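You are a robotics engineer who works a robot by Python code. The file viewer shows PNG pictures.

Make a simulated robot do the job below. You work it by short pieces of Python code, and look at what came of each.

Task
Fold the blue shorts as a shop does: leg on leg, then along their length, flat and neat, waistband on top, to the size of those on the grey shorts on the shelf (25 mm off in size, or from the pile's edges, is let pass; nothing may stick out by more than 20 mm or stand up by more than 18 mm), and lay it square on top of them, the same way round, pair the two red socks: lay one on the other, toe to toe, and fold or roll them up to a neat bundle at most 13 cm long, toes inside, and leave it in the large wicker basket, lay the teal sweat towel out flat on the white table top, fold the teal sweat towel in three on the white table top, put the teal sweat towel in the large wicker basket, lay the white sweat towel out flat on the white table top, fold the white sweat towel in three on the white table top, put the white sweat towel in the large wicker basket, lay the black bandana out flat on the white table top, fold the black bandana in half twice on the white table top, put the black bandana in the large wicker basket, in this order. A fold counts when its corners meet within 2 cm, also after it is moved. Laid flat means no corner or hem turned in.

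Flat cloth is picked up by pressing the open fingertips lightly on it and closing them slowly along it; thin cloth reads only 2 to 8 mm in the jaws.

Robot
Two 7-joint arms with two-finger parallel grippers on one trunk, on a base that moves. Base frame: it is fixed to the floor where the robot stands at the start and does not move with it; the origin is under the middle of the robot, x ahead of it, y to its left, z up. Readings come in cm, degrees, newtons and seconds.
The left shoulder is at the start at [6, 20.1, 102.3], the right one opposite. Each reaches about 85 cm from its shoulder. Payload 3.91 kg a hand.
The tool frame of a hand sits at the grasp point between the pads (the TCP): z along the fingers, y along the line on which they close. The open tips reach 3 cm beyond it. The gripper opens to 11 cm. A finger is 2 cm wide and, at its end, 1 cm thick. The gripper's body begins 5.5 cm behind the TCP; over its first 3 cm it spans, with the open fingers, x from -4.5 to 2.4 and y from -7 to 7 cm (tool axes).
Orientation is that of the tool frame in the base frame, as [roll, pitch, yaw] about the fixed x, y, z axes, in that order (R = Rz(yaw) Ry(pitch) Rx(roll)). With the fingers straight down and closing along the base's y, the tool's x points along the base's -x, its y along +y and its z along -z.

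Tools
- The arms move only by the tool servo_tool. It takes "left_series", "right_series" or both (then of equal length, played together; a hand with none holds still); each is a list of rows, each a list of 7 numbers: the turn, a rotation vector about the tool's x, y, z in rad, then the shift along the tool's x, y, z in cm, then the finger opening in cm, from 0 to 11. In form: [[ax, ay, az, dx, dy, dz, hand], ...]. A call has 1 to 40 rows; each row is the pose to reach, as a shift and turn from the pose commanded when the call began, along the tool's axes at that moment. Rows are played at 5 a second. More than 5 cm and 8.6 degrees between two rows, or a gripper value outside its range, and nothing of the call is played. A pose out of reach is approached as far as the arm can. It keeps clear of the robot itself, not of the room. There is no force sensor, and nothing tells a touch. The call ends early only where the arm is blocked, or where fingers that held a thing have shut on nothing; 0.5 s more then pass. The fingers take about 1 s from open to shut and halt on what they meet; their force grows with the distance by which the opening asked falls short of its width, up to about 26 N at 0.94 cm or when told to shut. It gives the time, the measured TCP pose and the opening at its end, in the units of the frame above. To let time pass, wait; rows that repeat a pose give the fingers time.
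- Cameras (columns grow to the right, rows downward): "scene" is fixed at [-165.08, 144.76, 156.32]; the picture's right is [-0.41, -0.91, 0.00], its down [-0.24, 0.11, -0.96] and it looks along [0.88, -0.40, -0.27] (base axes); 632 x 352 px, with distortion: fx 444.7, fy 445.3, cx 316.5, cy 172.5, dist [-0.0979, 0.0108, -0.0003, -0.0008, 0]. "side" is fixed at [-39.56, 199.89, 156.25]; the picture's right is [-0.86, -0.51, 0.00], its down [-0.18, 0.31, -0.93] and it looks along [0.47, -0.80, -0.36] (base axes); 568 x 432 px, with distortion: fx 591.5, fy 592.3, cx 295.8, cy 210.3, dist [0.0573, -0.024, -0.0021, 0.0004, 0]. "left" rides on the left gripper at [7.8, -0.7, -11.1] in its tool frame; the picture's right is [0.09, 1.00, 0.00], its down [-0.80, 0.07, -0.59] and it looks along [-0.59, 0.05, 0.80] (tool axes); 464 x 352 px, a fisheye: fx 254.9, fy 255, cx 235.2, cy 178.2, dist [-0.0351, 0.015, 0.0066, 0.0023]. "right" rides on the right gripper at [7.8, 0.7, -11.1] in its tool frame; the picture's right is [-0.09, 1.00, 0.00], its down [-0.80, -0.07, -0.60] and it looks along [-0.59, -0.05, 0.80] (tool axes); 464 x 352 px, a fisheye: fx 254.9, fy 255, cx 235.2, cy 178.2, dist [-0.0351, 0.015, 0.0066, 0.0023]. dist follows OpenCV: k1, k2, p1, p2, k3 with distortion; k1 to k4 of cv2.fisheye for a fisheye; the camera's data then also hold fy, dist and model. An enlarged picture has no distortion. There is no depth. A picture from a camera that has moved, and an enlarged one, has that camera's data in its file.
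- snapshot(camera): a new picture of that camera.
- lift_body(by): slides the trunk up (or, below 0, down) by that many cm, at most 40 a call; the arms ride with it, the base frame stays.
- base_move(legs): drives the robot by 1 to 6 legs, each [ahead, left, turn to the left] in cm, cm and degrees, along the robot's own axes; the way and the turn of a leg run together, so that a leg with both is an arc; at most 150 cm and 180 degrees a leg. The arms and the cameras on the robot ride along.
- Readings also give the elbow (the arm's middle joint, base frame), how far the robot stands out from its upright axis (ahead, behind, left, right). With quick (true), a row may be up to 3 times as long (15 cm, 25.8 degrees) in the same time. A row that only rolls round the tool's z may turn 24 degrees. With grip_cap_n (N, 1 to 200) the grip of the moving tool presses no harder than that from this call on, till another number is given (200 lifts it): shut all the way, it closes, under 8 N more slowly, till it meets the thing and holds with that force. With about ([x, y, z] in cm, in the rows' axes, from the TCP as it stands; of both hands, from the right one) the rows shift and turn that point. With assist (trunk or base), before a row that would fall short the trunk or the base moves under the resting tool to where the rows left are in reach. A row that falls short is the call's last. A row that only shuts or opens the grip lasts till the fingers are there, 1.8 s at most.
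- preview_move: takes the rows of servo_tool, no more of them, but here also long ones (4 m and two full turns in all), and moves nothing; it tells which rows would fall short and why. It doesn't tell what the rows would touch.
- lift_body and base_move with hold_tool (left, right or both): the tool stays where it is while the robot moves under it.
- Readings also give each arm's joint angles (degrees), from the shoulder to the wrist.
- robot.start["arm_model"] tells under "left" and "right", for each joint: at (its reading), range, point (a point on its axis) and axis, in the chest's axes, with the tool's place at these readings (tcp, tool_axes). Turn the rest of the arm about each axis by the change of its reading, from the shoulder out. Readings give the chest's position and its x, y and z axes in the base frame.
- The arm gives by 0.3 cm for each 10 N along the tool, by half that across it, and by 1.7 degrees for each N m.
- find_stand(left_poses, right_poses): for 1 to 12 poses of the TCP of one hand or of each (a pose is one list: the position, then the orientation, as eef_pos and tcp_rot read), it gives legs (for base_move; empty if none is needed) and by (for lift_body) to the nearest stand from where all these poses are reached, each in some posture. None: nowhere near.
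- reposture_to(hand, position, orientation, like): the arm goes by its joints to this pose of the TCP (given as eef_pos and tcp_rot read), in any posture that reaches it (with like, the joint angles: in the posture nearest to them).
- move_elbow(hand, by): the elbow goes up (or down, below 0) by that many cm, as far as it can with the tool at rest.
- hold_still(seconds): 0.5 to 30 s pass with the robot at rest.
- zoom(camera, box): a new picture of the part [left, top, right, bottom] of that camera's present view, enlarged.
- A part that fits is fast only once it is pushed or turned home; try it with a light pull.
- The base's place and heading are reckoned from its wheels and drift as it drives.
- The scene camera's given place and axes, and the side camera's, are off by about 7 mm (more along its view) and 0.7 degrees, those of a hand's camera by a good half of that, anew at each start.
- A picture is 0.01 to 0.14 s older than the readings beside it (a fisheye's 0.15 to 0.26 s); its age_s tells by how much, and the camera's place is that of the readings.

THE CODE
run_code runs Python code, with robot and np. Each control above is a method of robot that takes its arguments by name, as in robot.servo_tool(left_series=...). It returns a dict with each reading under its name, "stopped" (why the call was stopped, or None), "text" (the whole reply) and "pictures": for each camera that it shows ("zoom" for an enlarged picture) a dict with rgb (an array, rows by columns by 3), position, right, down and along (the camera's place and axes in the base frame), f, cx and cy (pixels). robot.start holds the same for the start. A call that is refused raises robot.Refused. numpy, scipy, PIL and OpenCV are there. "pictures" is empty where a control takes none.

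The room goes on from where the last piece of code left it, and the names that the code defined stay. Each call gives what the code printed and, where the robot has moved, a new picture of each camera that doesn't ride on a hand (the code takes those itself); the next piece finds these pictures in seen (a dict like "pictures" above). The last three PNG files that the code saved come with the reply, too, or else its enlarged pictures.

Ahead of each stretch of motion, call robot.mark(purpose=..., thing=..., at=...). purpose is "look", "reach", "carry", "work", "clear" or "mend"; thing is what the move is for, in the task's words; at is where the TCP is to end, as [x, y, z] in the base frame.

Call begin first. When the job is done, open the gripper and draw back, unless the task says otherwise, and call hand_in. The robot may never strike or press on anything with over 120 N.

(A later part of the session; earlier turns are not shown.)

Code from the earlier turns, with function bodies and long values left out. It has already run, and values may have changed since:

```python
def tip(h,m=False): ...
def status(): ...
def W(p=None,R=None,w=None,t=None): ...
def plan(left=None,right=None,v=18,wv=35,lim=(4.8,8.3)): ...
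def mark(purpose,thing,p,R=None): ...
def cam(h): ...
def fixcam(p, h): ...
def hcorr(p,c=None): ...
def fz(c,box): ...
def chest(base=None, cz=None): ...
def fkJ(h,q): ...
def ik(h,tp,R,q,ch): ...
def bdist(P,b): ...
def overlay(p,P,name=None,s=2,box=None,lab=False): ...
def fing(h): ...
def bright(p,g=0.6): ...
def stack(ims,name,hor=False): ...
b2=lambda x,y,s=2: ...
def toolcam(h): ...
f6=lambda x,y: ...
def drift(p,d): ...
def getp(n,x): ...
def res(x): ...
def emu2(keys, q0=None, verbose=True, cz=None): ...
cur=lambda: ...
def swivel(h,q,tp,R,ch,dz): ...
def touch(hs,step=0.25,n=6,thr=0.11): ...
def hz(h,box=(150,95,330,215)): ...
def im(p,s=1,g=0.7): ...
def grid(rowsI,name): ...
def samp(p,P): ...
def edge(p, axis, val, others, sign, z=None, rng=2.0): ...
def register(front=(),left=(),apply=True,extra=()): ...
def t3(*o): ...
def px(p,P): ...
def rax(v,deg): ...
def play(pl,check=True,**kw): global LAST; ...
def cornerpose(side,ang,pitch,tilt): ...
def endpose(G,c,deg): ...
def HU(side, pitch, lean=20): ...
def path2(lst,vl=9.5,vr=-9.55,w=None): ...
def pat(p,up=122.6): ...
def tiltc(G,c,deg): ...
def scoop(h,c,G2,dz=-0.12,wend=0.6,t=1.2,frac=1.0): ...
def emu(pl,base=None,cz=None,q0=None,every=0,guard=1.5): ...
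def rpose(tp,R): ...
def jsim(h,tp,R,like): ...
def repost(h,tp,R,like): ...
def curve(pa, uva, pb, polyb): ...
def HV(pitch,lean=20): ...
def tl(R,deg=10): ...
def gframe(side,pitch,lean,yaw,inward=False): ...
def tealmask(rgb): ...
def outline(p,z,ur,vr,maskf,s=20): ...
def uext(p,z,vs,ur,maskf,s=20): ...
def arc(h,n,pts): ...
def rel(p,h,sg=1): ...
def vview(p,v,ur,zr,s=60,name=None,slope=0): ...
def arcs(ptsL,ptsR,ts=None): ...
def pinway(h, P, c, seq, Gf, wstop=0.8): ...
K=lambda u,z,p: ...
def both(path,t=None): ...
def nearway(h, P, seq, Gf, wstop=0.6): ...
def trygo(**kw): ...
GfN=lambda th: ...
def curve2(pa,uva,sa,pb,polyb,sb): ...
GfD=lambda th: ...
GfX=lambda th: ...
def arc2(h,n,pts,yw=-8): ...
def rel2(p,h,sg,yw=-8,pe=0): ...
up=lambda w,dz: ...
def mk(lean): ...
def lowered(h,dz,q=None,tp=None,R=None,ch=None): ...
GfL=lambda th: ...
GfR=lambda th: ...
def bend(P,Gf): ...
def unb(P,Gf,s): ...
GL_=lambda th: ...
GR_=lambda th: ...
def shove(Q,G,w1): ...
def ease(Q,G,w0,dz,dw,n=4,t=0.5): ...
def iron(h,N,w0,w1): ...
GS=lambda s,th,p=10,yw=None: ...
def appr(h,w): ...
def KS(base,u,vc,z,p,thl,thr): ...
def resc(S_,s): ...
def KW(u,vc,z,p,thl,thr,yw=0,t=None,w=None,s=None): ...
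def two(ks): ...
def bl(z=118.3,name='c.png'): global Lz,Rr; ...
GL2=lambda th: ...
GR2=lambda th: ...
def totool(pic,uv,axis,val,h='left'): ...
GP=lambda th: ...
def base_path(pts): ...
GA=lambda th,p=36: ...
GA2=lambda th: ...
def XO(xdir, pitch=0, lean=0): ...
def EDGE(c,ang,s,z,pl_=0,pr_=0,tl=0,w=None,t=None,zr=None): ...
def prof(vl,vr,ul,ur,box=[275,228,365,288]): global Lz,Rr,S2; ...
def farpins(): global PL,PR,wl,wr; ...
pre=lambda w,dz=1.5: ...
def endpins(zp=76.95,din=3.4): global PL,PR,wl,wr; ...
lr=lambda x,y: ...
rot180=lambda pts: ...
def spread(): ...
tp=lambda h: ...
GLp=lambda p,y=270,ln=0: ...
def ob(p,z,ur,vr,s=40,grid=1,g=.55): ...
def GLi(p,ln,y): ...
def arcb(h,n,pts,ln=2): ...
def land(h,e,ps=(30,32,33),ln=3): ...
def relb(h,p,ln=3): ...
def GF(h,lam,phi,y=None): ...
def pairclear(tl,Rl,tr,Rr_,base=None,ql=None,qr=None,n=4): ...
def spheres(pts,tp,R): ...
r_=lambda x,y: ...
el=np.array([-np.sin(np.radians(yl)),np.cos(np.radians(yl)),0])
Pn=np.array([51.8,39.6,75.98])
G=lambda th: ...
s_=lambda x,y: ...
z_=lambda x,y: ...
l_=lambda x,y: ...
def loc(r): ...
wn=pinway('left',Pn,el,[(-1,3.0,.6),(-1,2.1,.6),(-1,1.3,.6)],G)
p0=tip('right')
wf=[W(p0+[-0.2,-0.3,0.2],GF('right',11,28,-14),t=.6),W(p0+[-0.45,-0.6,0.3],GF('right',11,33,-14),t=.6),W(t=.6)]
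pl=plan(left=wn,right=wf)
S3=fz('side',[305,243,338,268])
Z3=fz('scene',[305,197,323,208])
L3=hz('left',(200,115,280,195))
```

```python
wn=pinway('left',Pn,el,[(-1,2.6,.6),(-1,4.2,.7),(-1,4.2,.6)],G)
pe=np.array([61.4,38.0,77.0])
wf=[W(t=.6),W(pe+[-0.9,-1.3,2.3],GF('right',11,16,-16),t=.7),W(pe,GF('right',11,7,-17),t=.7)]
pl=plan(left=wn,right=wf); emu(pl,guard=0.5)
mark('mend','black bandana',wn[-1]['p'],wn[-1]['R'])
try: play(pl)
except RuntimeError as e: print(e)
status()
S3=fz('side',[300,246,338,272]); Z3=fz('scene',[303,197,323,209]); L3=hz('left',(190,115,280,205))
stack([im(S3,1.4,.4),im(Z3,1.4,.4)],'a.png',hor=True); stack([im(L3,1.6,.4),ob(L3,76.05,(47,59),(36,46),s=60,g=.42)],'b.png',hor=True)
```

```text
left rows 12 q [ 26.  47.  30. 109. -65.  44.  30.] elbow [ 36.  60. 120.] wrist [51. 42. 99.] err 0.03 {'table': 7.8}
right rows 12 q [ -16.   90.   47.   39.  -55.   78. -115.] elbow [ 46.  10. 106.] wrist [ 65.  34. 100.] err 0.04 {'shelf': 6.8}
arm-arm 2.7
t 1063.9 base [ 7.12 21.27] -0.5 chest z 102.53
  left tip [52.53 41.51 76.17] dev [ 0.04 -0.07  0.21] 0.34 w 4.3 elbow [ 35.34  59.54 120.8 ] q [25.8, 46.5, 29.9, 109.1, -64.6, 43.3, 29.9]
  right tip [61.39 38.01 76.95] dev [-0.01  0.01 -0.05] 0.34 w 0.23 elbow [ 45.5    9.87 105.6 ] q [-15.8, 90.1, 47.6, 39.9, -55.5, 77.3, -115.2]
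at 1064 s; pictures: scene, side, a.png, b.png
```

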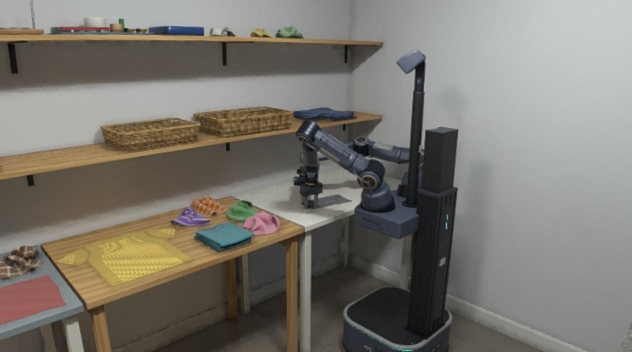

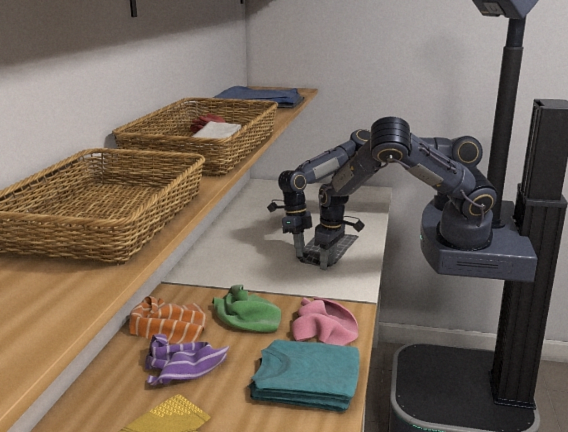

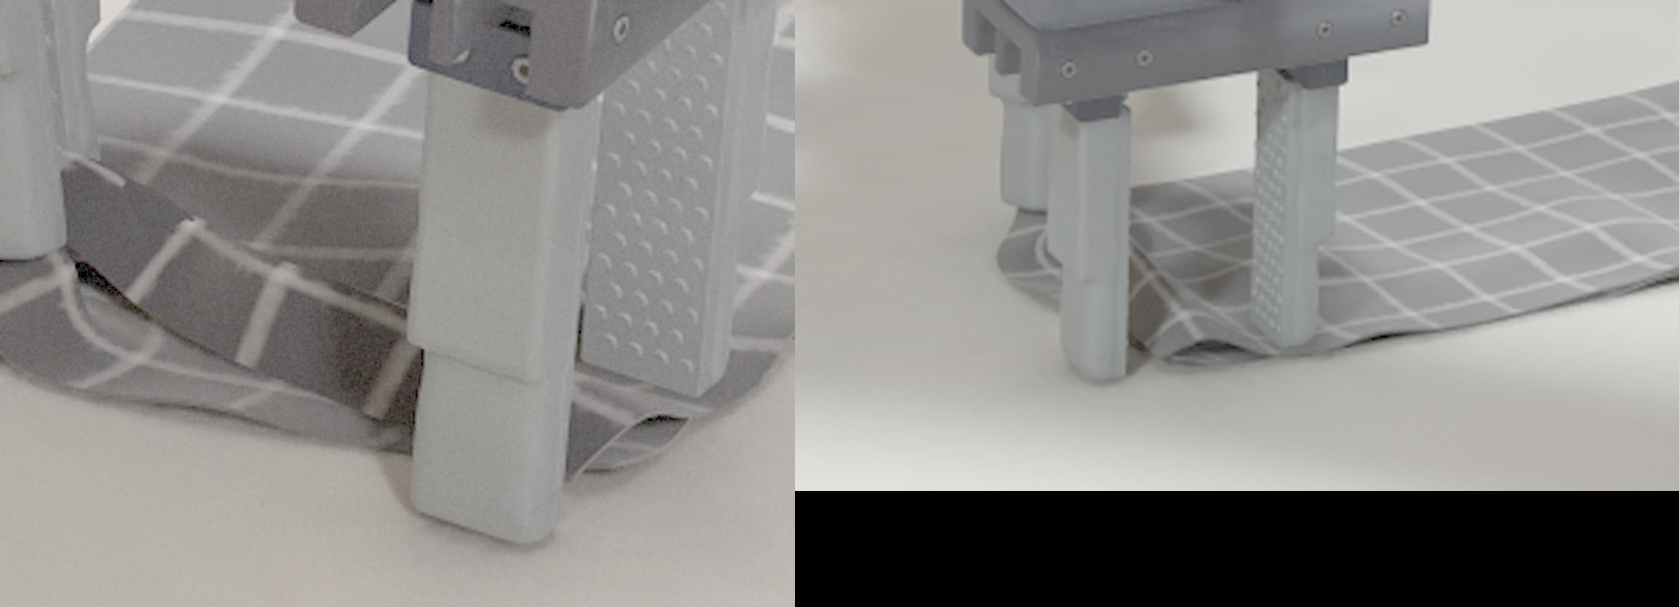

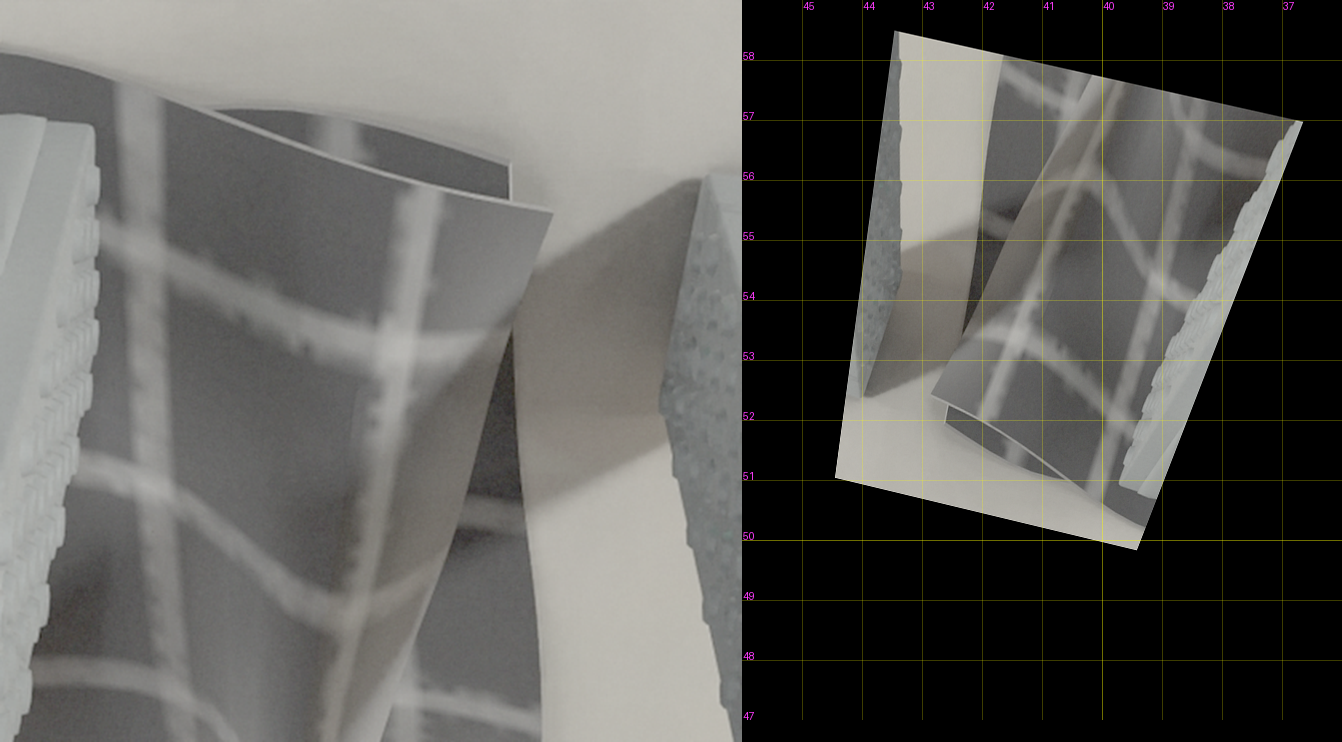

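```python
yl=-20; el=np.array([-np.sin(np.radians(yl)),np.cos(np.radians(yl)),0])
Pn=np.array([52.6,41.1,75.99]); LN=4
G=lambda th:GF('left',LN,th,yl)
p1=tip('left'); w1=pinway('left',Pn,el,[(-1,3.2,.7)],G)[0]
p0=tip('right')
wn=[W(p1+[0,0,1.3],None,4.2,.5),W(w1['p']+[0,0,1.6],w1['R'],3.3,.5),w1,W(t=.7),W(t=.9)]
wf=[W(t=.5),W(t=.5),W(t=.7),W(p0+[-0.4,-0.5,1.5],GF('right',11,13,-16),t=.7),W(p0+[-1.7,-2.2,3.7],GF('right',11,26,-14),t=.9)]
pl=plan(left=wn,right=wf); emu(pl,guard=0.5)
mark('mend','black bandana',w1['p'],w1['R'])
try: play(pl)
except RuntimeError as e: print(e)
status()
S3=fz('side',[300,243,338,272]); Z3=fz('scene',[303,197,323,209]); L3=hz('left',(195,115,285,205))
stack([im(S3,1.4,.4),im(Z3,1.4,.4)],'a.png',hor=True); im(L3,1.6,.4).save('b.png')
```

```text
left rows 19 q [ 27.  47.  30. 107. -64.  44.  26.] elbow [ 35.  60. 120.] wrist [52. 44. 99.] err 0.01 {'table': 7.8}
right rows 19 q [   2.   80.   54.   68.  -55.   58. -116.] elbow [ 46.  -2. 107.] wrist [ 62.  25. 101.] err 0.04 {'shelf': 6.9}
arm-arm 2.6
t 1068.3 base [ 7.11 21.26] -0.6 chest z 102.53
  left tip [53.24 42.4  76.19] dev [ 0.1  -0.2   0.23] 0.75 w 3.14 elbow [ 35.08  59.97 120.6 ] q [27.1, 46.5, 29.9, 107.6, -63.4, 43.3, 26.3]
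  right tip [59.57 35.82 80.67] dev [-0.13  0.02 -0.03] 0.19 w 0.23 elbow [ 46.1   -1.74 107.8 ] q [1.6, 79.9, 53.4, 68.6, -55.0, 57.6, -115.7]
at 1068 s; pictures: scene, side, a.png, b.png
```

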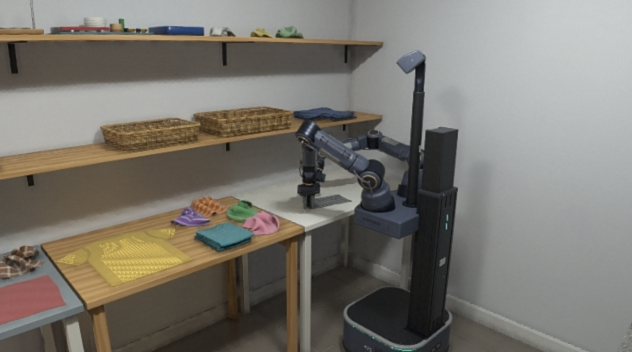

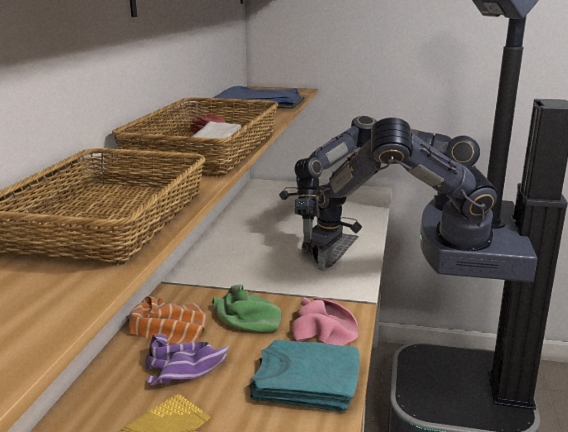

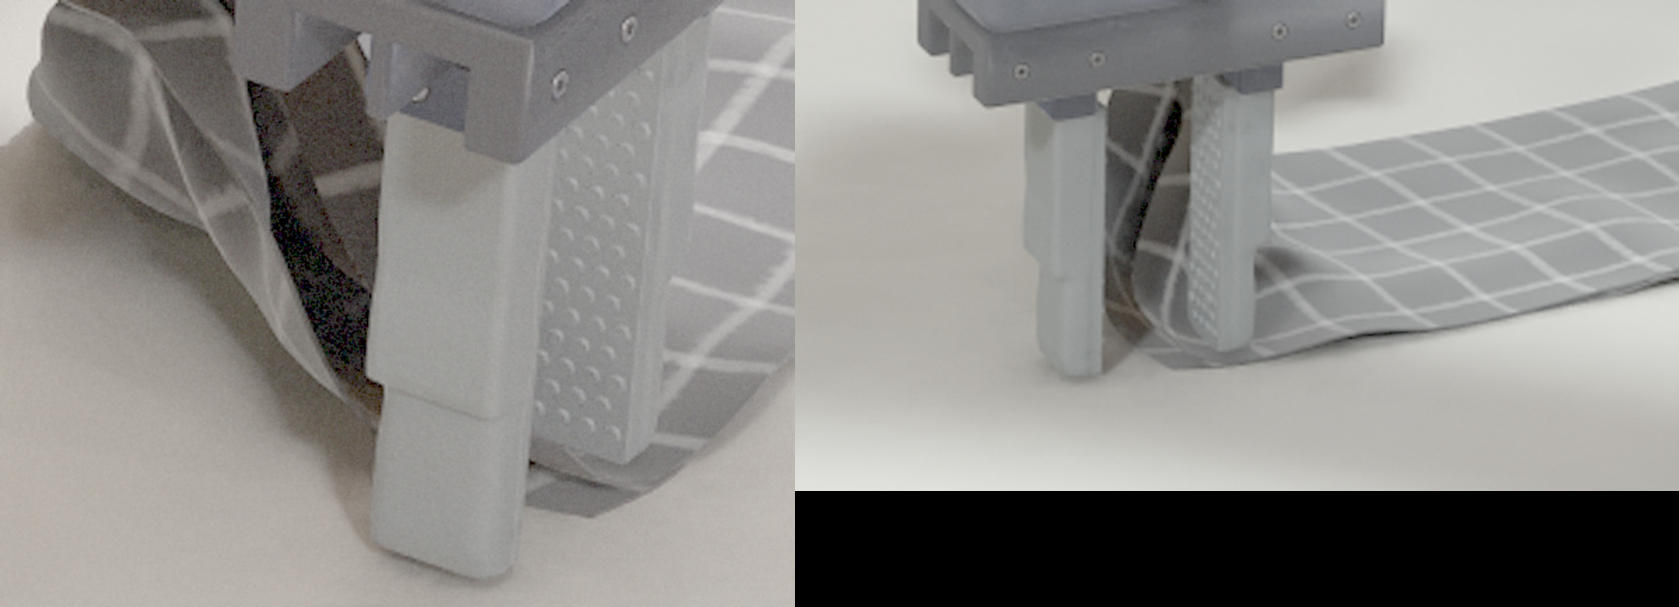

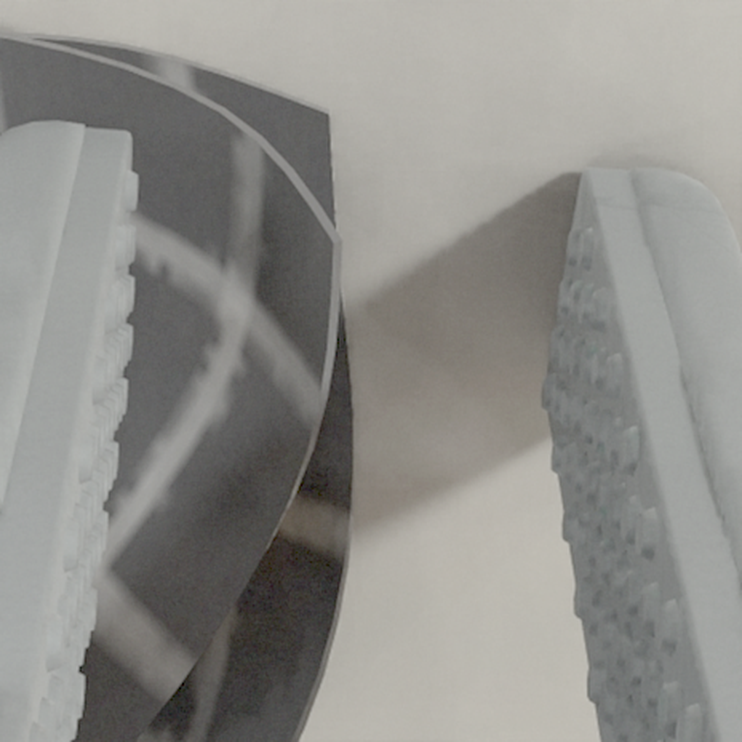

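```python
wn=pinway('left',Pn,el,[(-1.5,2.2,.5),(-2,1.4,.5),(-2,0.75,.6)],G)
p0=tip('right')
wf=[W(p0+[-0.3,-0.3,0.35],GF('right',11,28,-14),t=.5),W(p0+[-0.55,-0.5,0.6],GF('right',11,30,-14),t=.5),W(t=.6)]
pl=plan(left=wn,right=wf); emu(pl,guard=0.5)
mark('reach','black bandana',wn[-1]['p'],wn[-1]['R'])
try: play(pl)
except RuntimeError as e: print(e)
status()
S3=fz('side',[300,243,338,272]); Z3=fz('scene',[303,197,323,209]); L3=hz('left',(205,115,275,185))
stack([im(S3,1.4,.4),im(Z3,1.4,.4)],'a.png',hor=True); im(L3,1.6,.38).save('b.png')
```

```text
left rows 10 q [ 26.  47.  30. 108. -63.  43.  27.] elbow [ 36.  60. 120.] wrist [51. 43. 99.] err 0.03 {'table': 7.8}
right rows 10 q [   5.   79.   55.   73.  -55.   54. -117.] elbow [ 46.  -4. 107.] wrist [ 61.  23. 101.] err 0.01 {'shelf': 7.3}
arm-arm 4.4
t 1071.0 base [ 7.11 21.26] -0.5 chest z 102.41
  left tip [52.89 41.31 76.23] dev [ 0.16 -0.17  0.26] 0.71 w 0.41 elbow [ 35.28  59.67 120.6 ] q [26.2, 46.5, 30.1, 108.3, -63.0, 43.0, 27.3]
  right tip [59.04 35.35 81.2 ] dev [-0.11  0.05 -0.1 ] 0.21 w 0.23 elbow [ 45.9   -4.04 107.2 ] q [5.6, 79.2, 55.7, 73.5, -56.0, 54.1, -116.2]
at 1071 s; pictures: scene, side, a.png, b.png
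```

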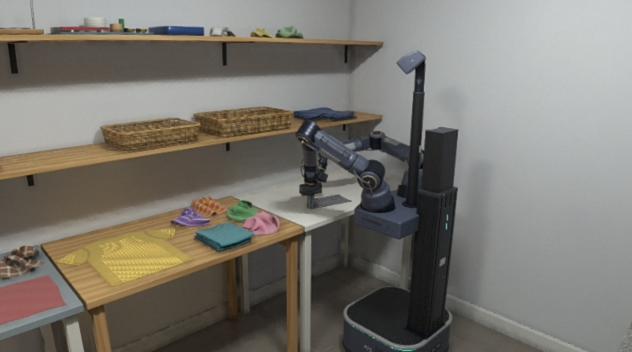

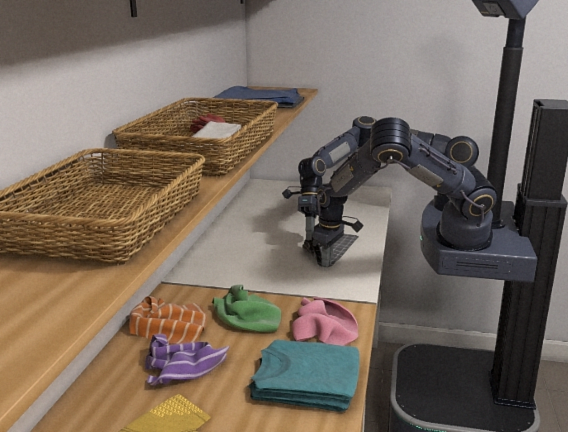

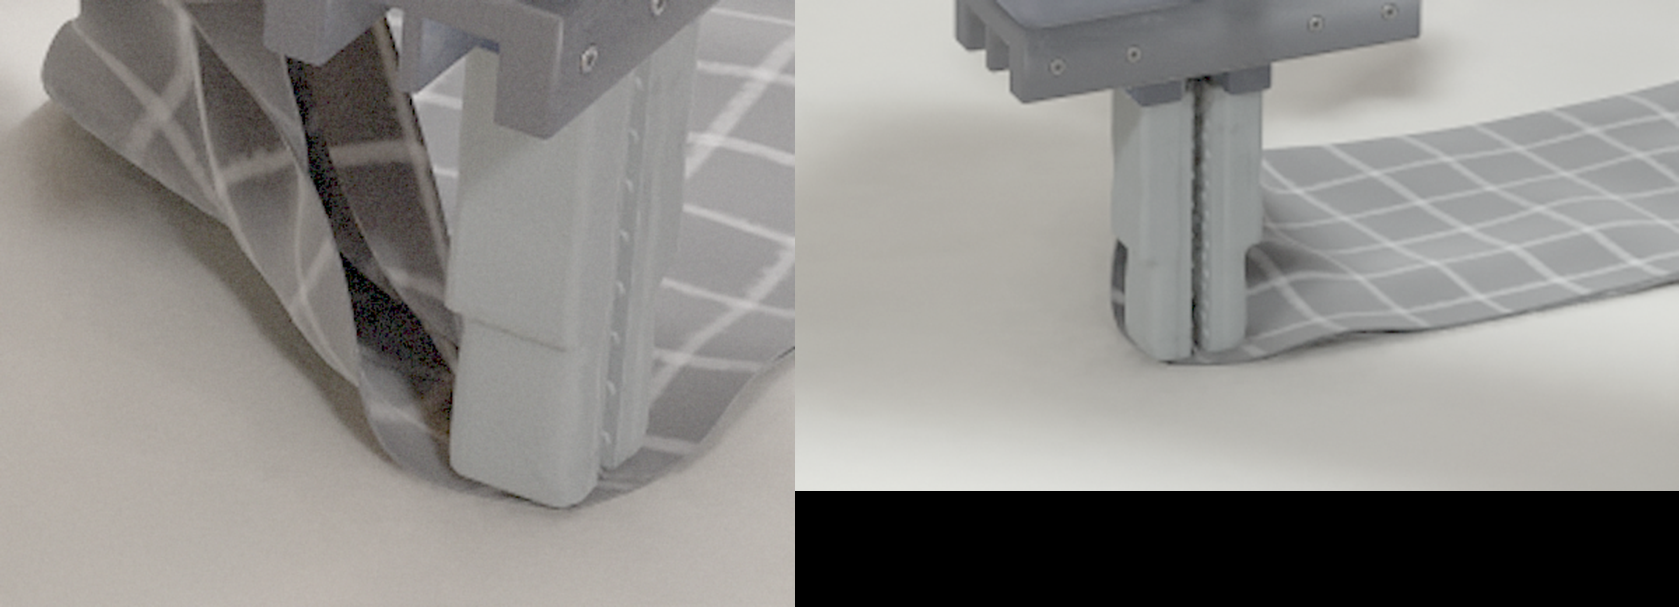

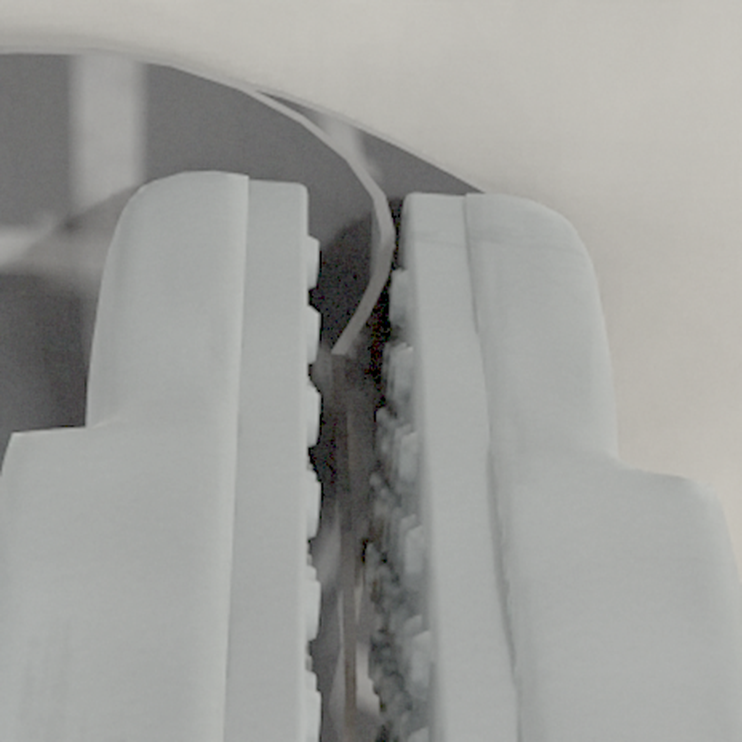

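```python
Pn=np.array([52.6,41.0,76.02])-1.35*el
p1=tip('left'); p0=tip('right')
wp=pinway('left',Pn,el,[(2,0,.5),(3,2.0,.6),(0,3.8,.6)],G,wstop=.3)
wn=[W(p1+[0,0,.15],None,0,.6),W(p1+[0,0,1.0]-0.2*el,G(0),0,.4),W(wp[0]['p']+[0,0,0.9],G(2),0,.5)]+wp
wf=[W(t=.6),W(t=.4),W(p0-1.0*el,None,t=.5),W(t=.5),W(t=.6),W(t=.6)]
pl=plan(left=wn,right=wf); emu(pl,guard=0.5)
mark('mend','black bandana',wn[-1]['p'],wn[-1]['R'])
try: play(pl)
except RuntimeError as e: print(e)
status()
S3=fz('side',[300,243,338,272]); Z3=fz('scene',[303,197,323,209]); L3=hz('left',(195,115,285,205))
stack([im(S3,1.4,.4),im(Z3,1.4,.4)],'a.png',hor=True); im(L3,1.6,.38).save('b.png')
```

```text
left rows 18 q [ 24.  47.  29. 108. -65.  44.  30.] elbow [ 36.  59. 121.] wrist [51. 42. 99.] err 0.02 {'table': 7.8}
right rows 18 q [   7.   79.   56.   75.  -56.   54. -116.] elbow [ 46.  -5. 107.] wrist [ 60.  22. 101.] err 0.01 {'shelf': 7.8}
arm-arm 3.6
t 1076.3 base [ 7.11 21.27] -0.5 chest z 102.48
  left tip [52.77 41.46 76.19] dev [-0.02 -0.06  0.17] 0.15 w 3.88 elbow [ 35.59  59.11 120.8 ] q [24.7, 46.6, 29.3, 108.7, -65.1, 44.0, 29.8]
  right tip [58.72 34.35 81.29] dev [-0.09 -0.01 -0.01] 0.21 w 0.23 elbow [ 45.7   -5.04 107.6 ] q [7.1, 78.3, 55.7, 75.5, -55.9, 53.7, -116.3]
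at 1076 s; pictures: scene, side, a.png, b.png
```

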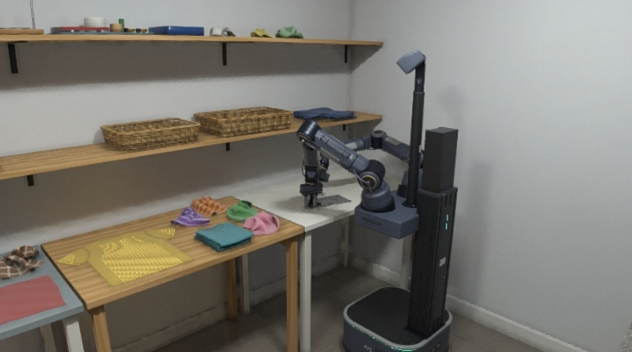

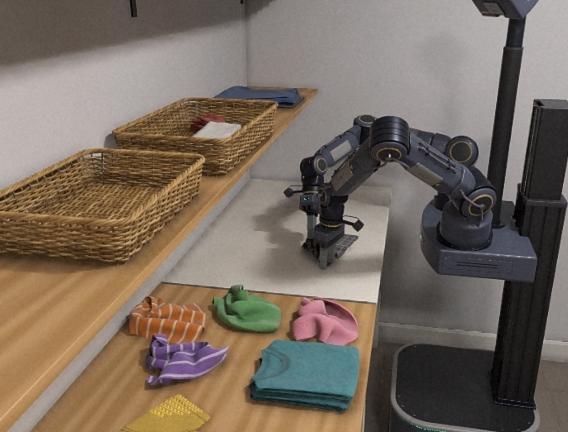

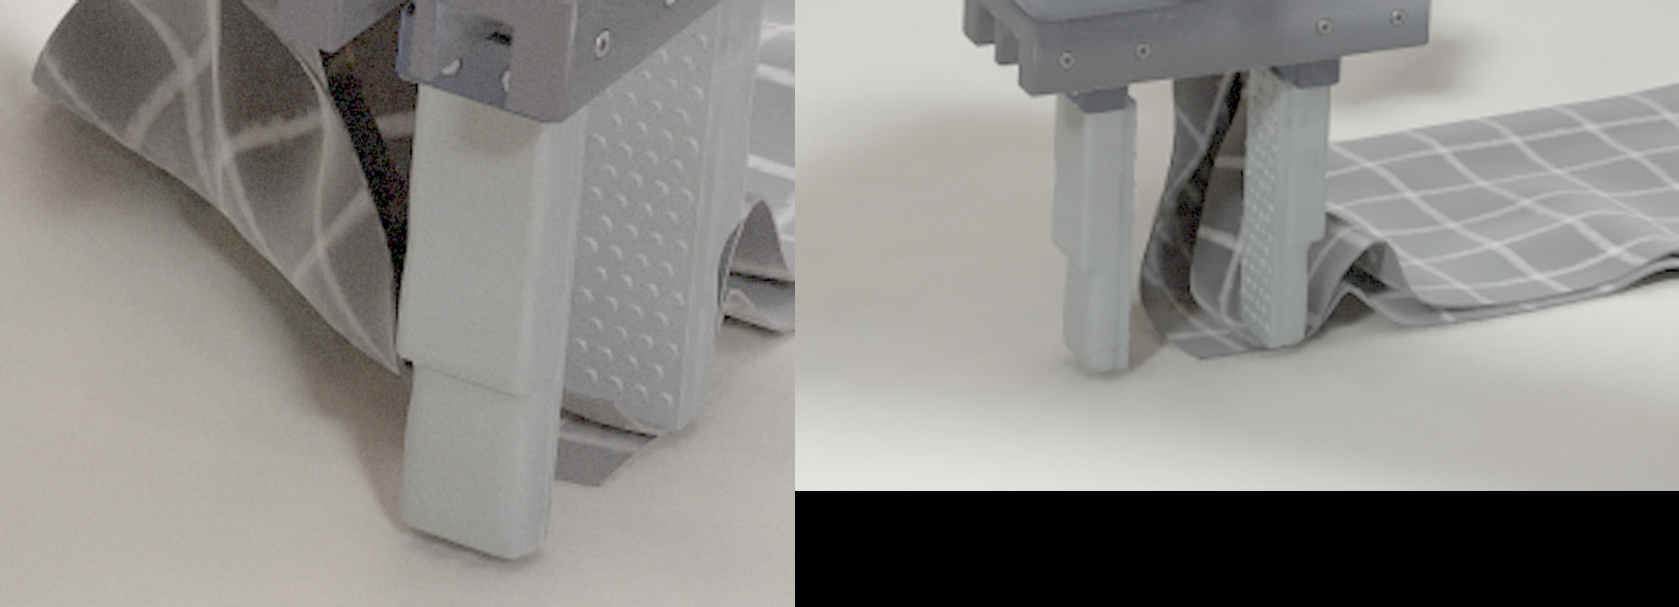

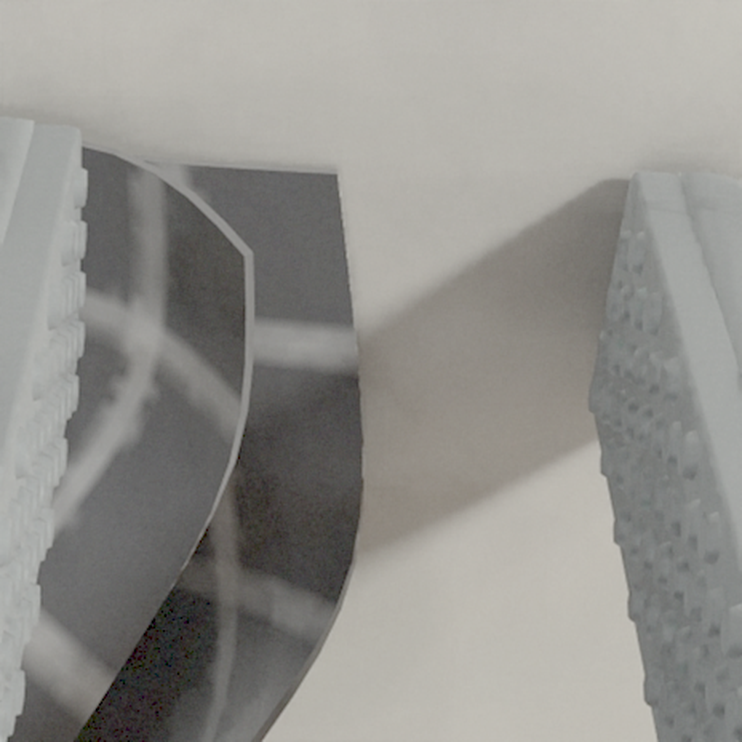

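```python
s_=lambda x,y:(S3,b2(x,y,1.4)); z_=lambda x,y:(Z3,b2(x-795,y,1.4)); l_=lambda x,y:(L3,b2(x,y,1.6))
print('bot corner',loc(t3(z_(1200,358),l_(338,175),s_(598,487))))
print('bot edge l1',loc(t3(z_(1177,343),l_(357,345))))
print('bot edge l2',loc(t3(z_(1144,287),l_(335,612))))
print('top corner',loc(t3(z_(1215,325),l_(250,255))))
R3=hz('right',(160,130,260,230)); im(R3,1.6,.4).save('b.png'); im(Z3,2.2,.35).save('a.png')
```

```text
bot corner ('along -0.86 out 1.68 z 75.97', [0.1, 0.18, 0.09])
bot edge l1 ('along 0.65 out 1.85 z 75.97', [0.27, 0.27])
bot edge l2 ('along 2.68 out 1.88 z 76.87', [0.27, 0.27])
top corner ('along -0.41 out 1.08 z 76.62', [0.1, 0.1])
at 1076 s; pictures: b.png, a.png
```

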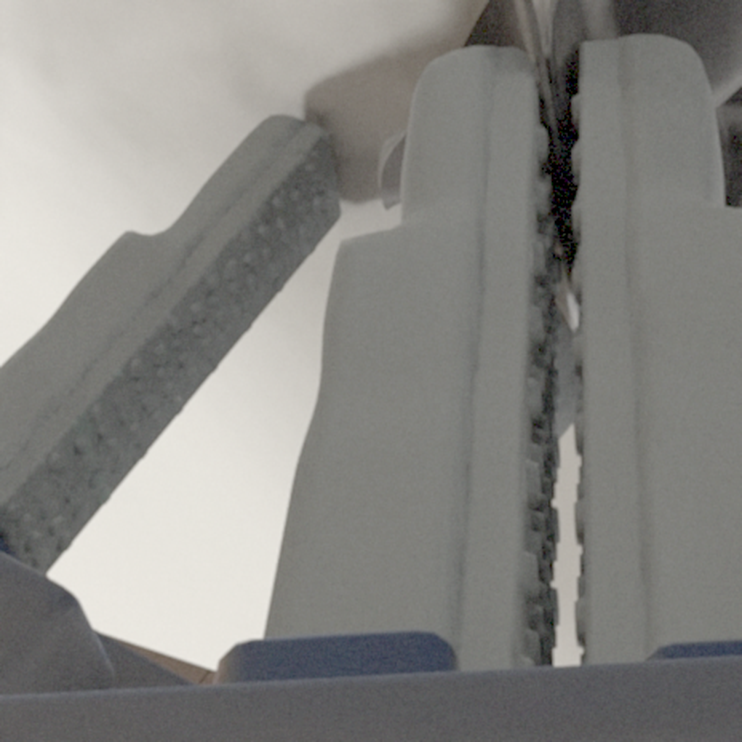

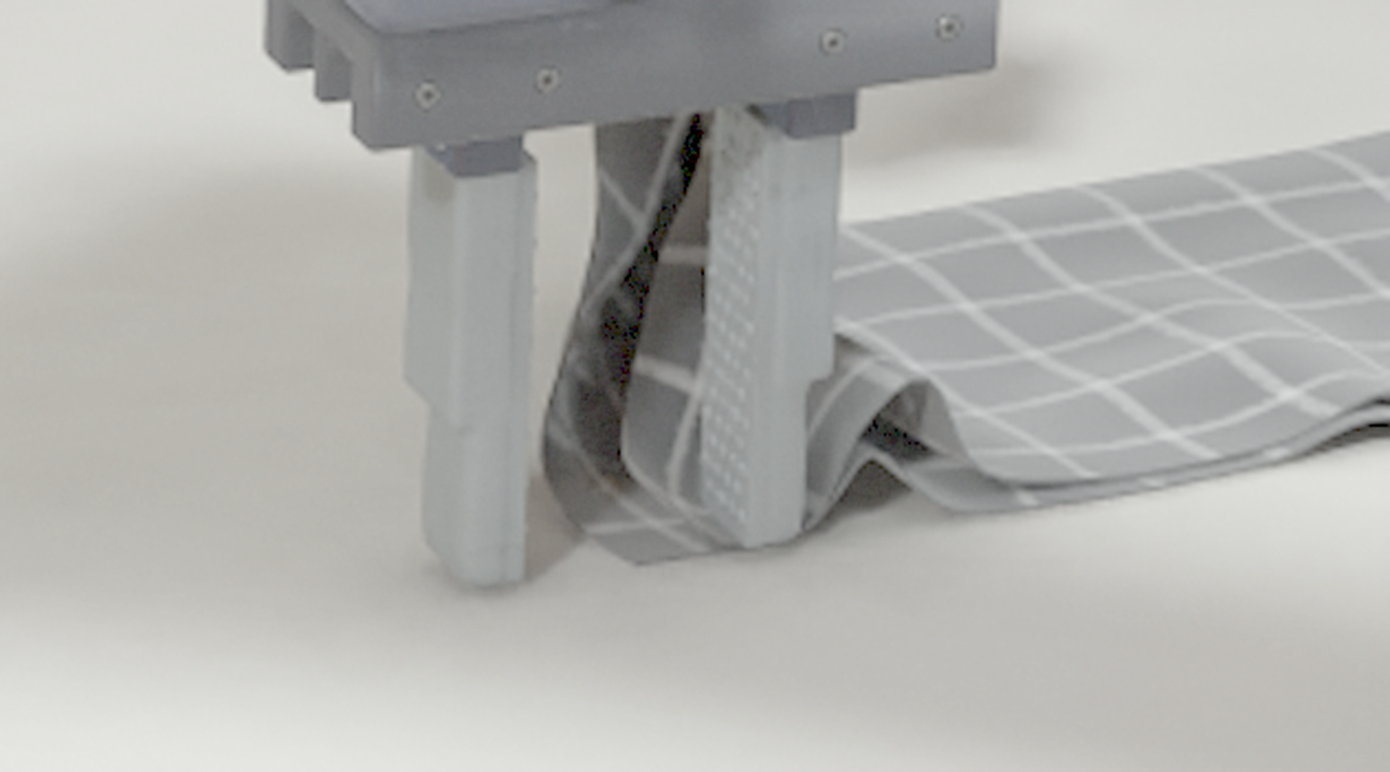

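```python
P2=Pn.copy(); P2[2]=76.78
wn=pinway('left',P2,el,[(-10.5,3.5,.9)],G); p0=tip('right')
wf=[W(p0+[0.1,0.2,0.9],GF('right',11,28,-14),t=.9)]
pl=plan(left=wn,right=wf); emu(pl,guard=0.5)
mark('mend','black bandana',wn[-1]['p'],wn[-1]['R'])
try: play(pl)
except RuntimeError as e: print(e)
status()
S3=fz('side',[300,243,338,272]); Z3=fz('scene',[303,197,323,209]); L3=hz('left',(195,115,285,205))
stack([im(S3,1.4,.4),im(Z3,1.4,.4)],'a.png',hor=True); im(L3,1.6,.38).save('b.png')
```

```text
left rows 7 q [ 34.  49.  36. 105. -54.  45.  15.] elbow [ 34.  63. 118.] wrist [ 53.  46. 100.] err 0.04 {'table': 7.6}
right rows 7 q [   5.   78.   56.   73.  -55.   57. -116.] elbow [ 46.  -4. 108.] wrist [ 61.  23. 103.] err 0.0 {'shelf': 6.7}
arm-arm 4.8
t 1078.0 base [ 7.12 21.27] -0.5 chest z 102.48
  left tip [52.75 41.44 76.54] dev [0.03 0.1  0.08] 0.47 w 3.58 elbow [ 34.18  62.51 118.9 ] q [34.1, 48.1, 36.1, 105.3, -54.2, 44.9, 15.6]
  right tip [58.8  34.48 82.17] dev [-0.1  -0.08 -0.03] 0.14 w 0.23 elbow [ 45.73  -4.19 108.5 ] q [5.2, 77.3, 55.4, 73.8, -55.2, 56.4, -115.3]
at 1078 s; pictures: scene, side, a.png, b.png
```

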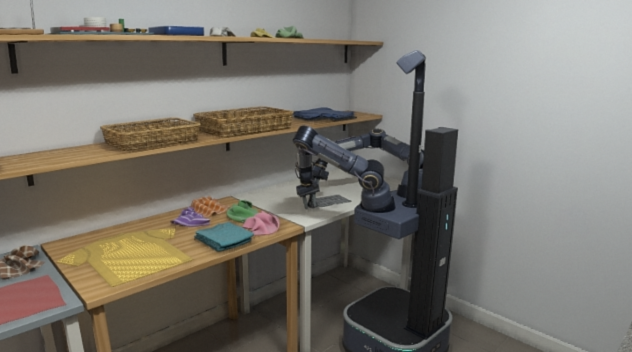

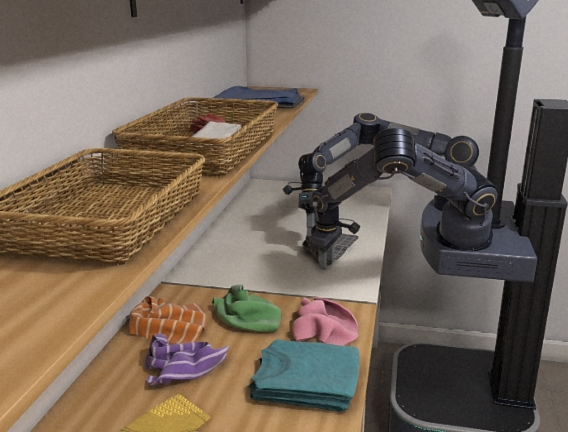

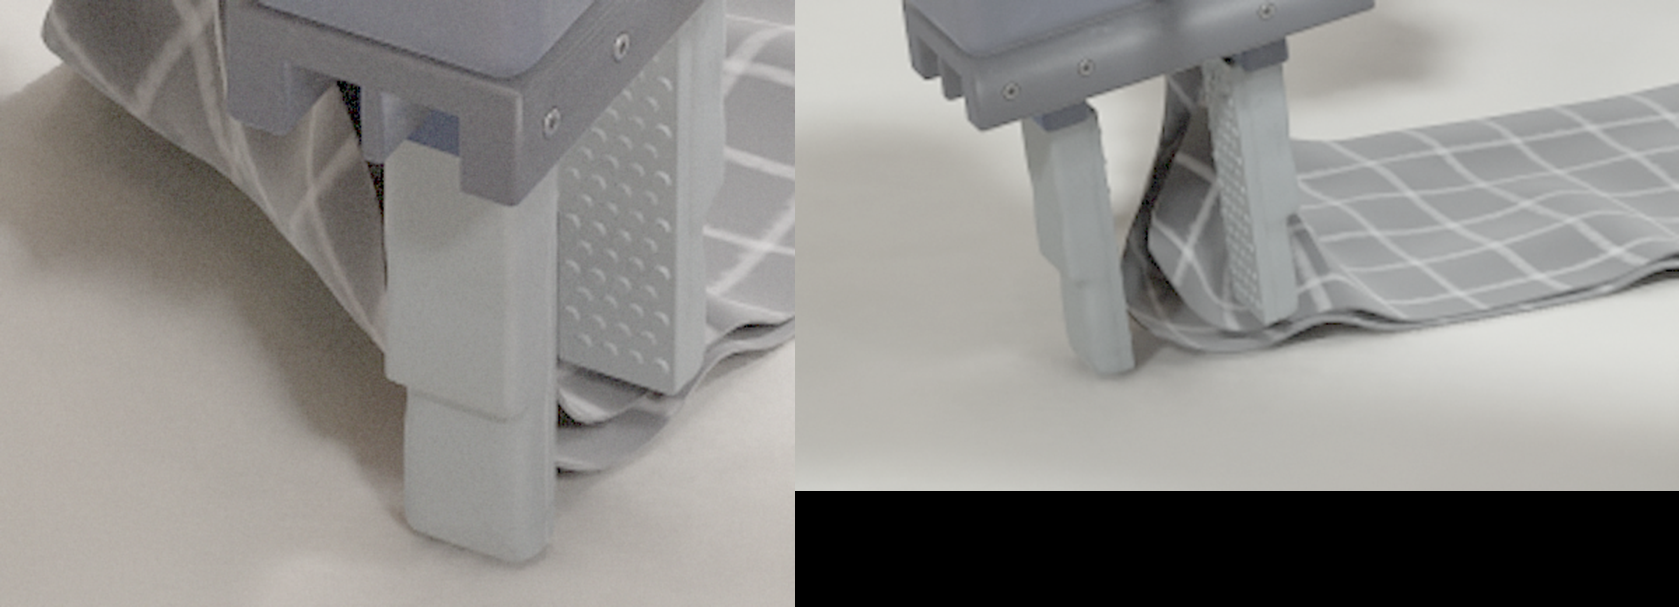

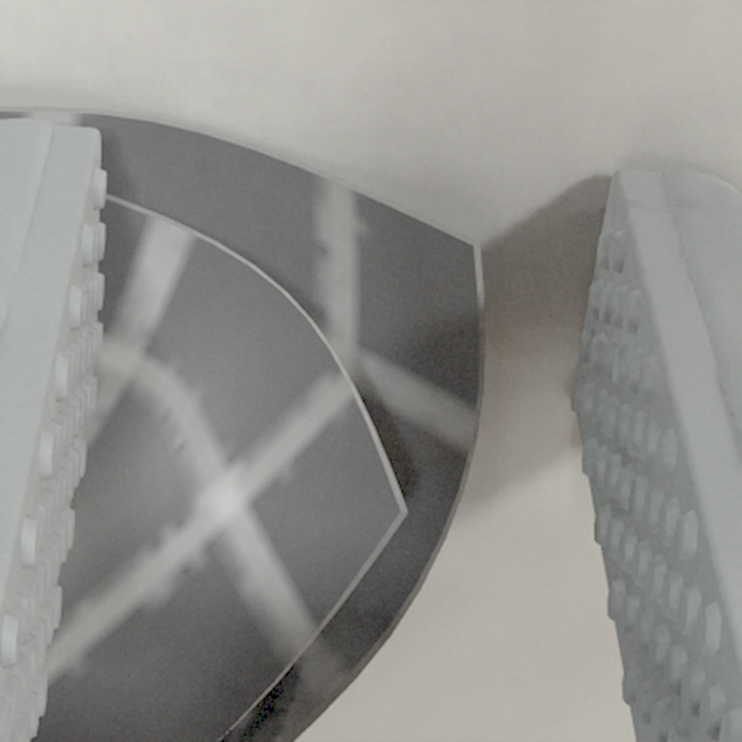

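```python
s_=lambda x,y:(S3,b2(x,y,1.4)); z_=lambda x,y:(Z3,b2(x-795,y,1.4)); l_=lambda x,y:(L3,b2(x,y,1.6))
Z4=fz('scene',[307,200,319,207]); im(Z4,2.2,.35).save('a.png'); zz=lambda x,y:(Z4,b2(x,y,2.2))
R3=hz('right',(150,130,250,230)); im(R3,1.6,.4).save('b.png')
print('bot corner',loc(t3(z_(1168,342),l_(476,246))))
print('top corner',loc(t3(z_(1175,292),l_(405,512))))
print('top x11',loc(t3(z_(1190,250),l_(222,503))))
```

```text
bot corner ('along -0.50 out 2.60 z 76.44', [0.25, 0.25])
top corner ('along 1.02 out 2.13 z 77.42', [0.64, 0.64])
top x11 ('along 0.98 out 1.22 z 78.23', [0.13, 0.13])
at 1078 s; pictures: a.png, b.png
```

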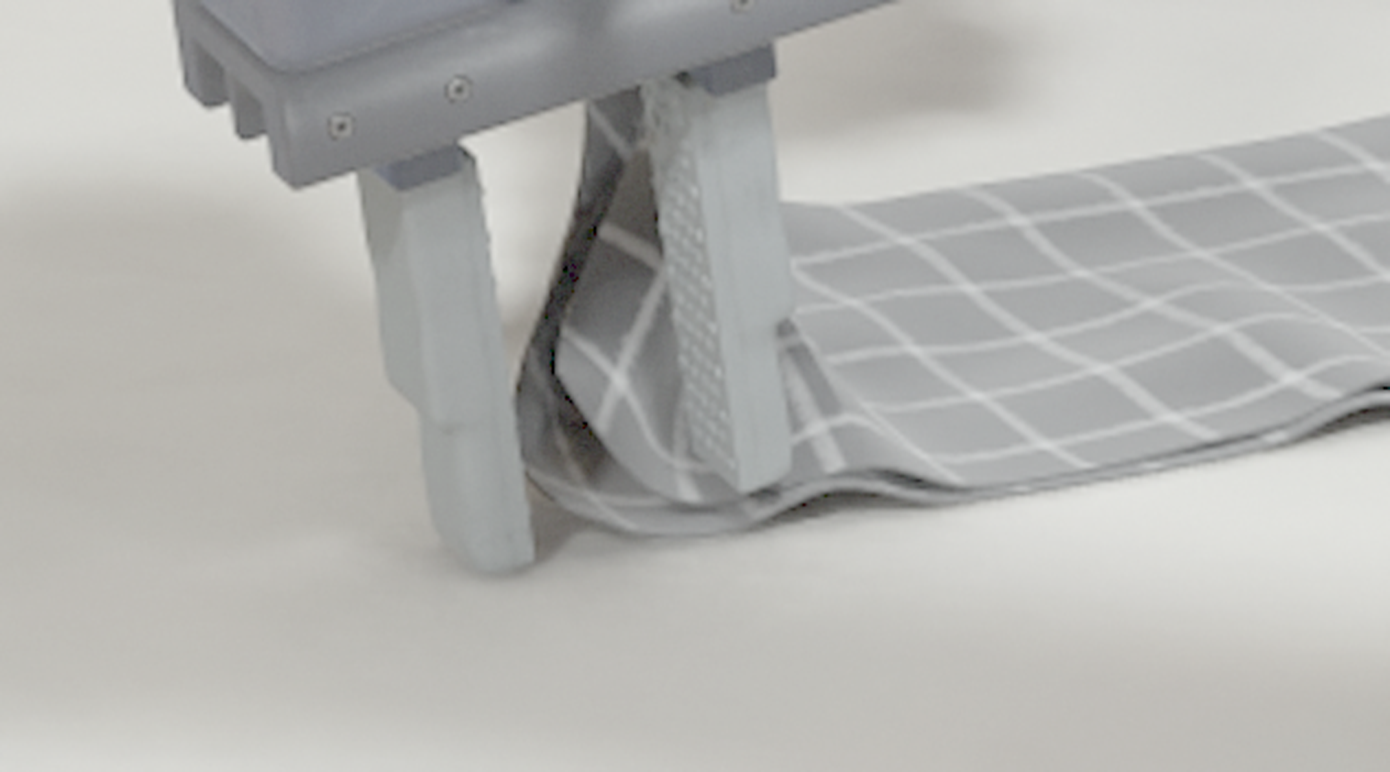

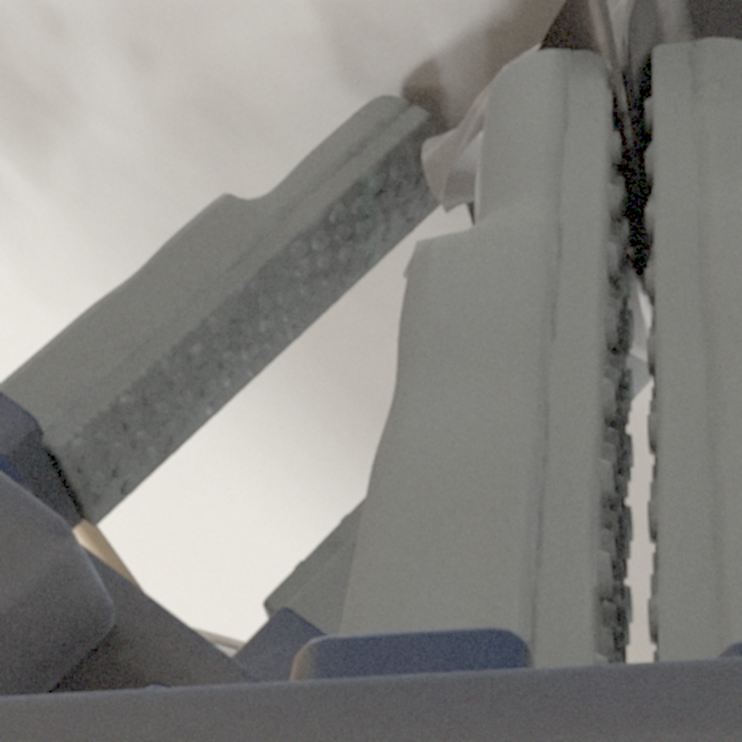

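```python
print('top corner',loc(t3(zz(553,373),l_(405,512))))
print('top hem l1',loc(t3(zz(602,432),l_(347,378))))
print('top hem l2',loc(t3(zz(690,498),l_(168,222))))
print('top x11',loc(t3(zz(620,385),l_(222,503))))
print('top edge l1',loc(t3(zz(565,330),l_(303,640))))
print('bot corner',loc(t3(zz(540,482),l_(476,246))))
print('bot hem l1',loc(t3(zz(630,528),l_(335,183))))
print('bot hem l2',loc(t3(zz(752,527),l_(50,112))))
```

```text
top corner ('along 0.42 out 2.65 z 78.66', [0.07, 0.07])
top hem l1 ('along 0.08 out 1.98 z 77.66', [0.13, 0.13])
top hem l2 ('along -0.01 out 0.35 z 76.28', [0.05, 0.05])
top x11 ('along 1.18 out 1.18 z 78.01', [0.13, 0.13])
top edge l1 ('along 1.43 out 2.04 z 79.02', [0.12, 0.12])
bot corner ('along -0.61 out 3.02 z 77.07', [0.22, 0.22])
bot hem l1 ('along -0.49 out 1.62 z 76.10', [0.04, 0.04])
bot hem l2 ('along -0.46 out -0.67 z 75.77', [0.03, 0.03])
at 1078 s; pictures: none, as the robot has not moved
```

```python
al_=np.array([el[1],-el[0],0]); B0=Pn.copy(); B0[2]=0
def key(along,inner,w,zc,th,ln,t): return W(B0+along*al_+(inner+max(w,.3)/2)*el+[0,0,zc],GF('left',ln,th,yl),w,t)
wn=[key(.3,.15,2.6,76.5,-10,8,.6),key(.55,.35,1.6,76.44,-9,11,.6),key(.6,.5,.8,76.42,-8,12,.5),key(.6,.55,0,76.45,-8,12,.6)]
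pl=plan(left=wn); emu(pl,guard=0.5)
mark('reach','black bandana',wn[-1]['p'],wn[-1]['R'])
try: play(pl)
except RuntimeError as e: print(e)
status()
S3=fz('side',[300,243,338,272]); Z3=fz('scene',[303,197,323,209]); L3=hz('left',(205,110,275,180))
stack([im(S3,1.4,.4),im(Z3,1.4,.4)],'a.png',hor=True); im(L3,1.6,.38).save('b.png')
```

```text
left rows 14 q [ 32.  45.  32. 112. -63.  33.  26.] elbow [ 34.  62. 120.] wrist [49. 45. 99.] err 0.04 {'table': 7.6}
arm-arm 5.3
t 1081.7 base [ 7.11 21.26] -0.5 chest z 102.51
  left tip [52.97 40.22 76.4 ] dev [ 0.03  0.04 -0.05] 0.29 w 0.23 elbow [ 33.65  61.76 120.4 ] q [32.4, 45.5, 32.8, 112.3, -64.3, 33.0, 26.4]
  right tip [58.81 34.48 82.15] dev [-0.1  -0.09 -0.05] 0.13 w 0.23 elbow [ 45.73  -4.19 108.5 ] q [5.2, 77.4, 55.4, 73.8, -55.2, 56.4, -115.4]
at 1082 s; pictures: scene, side, a.png, b.png
```

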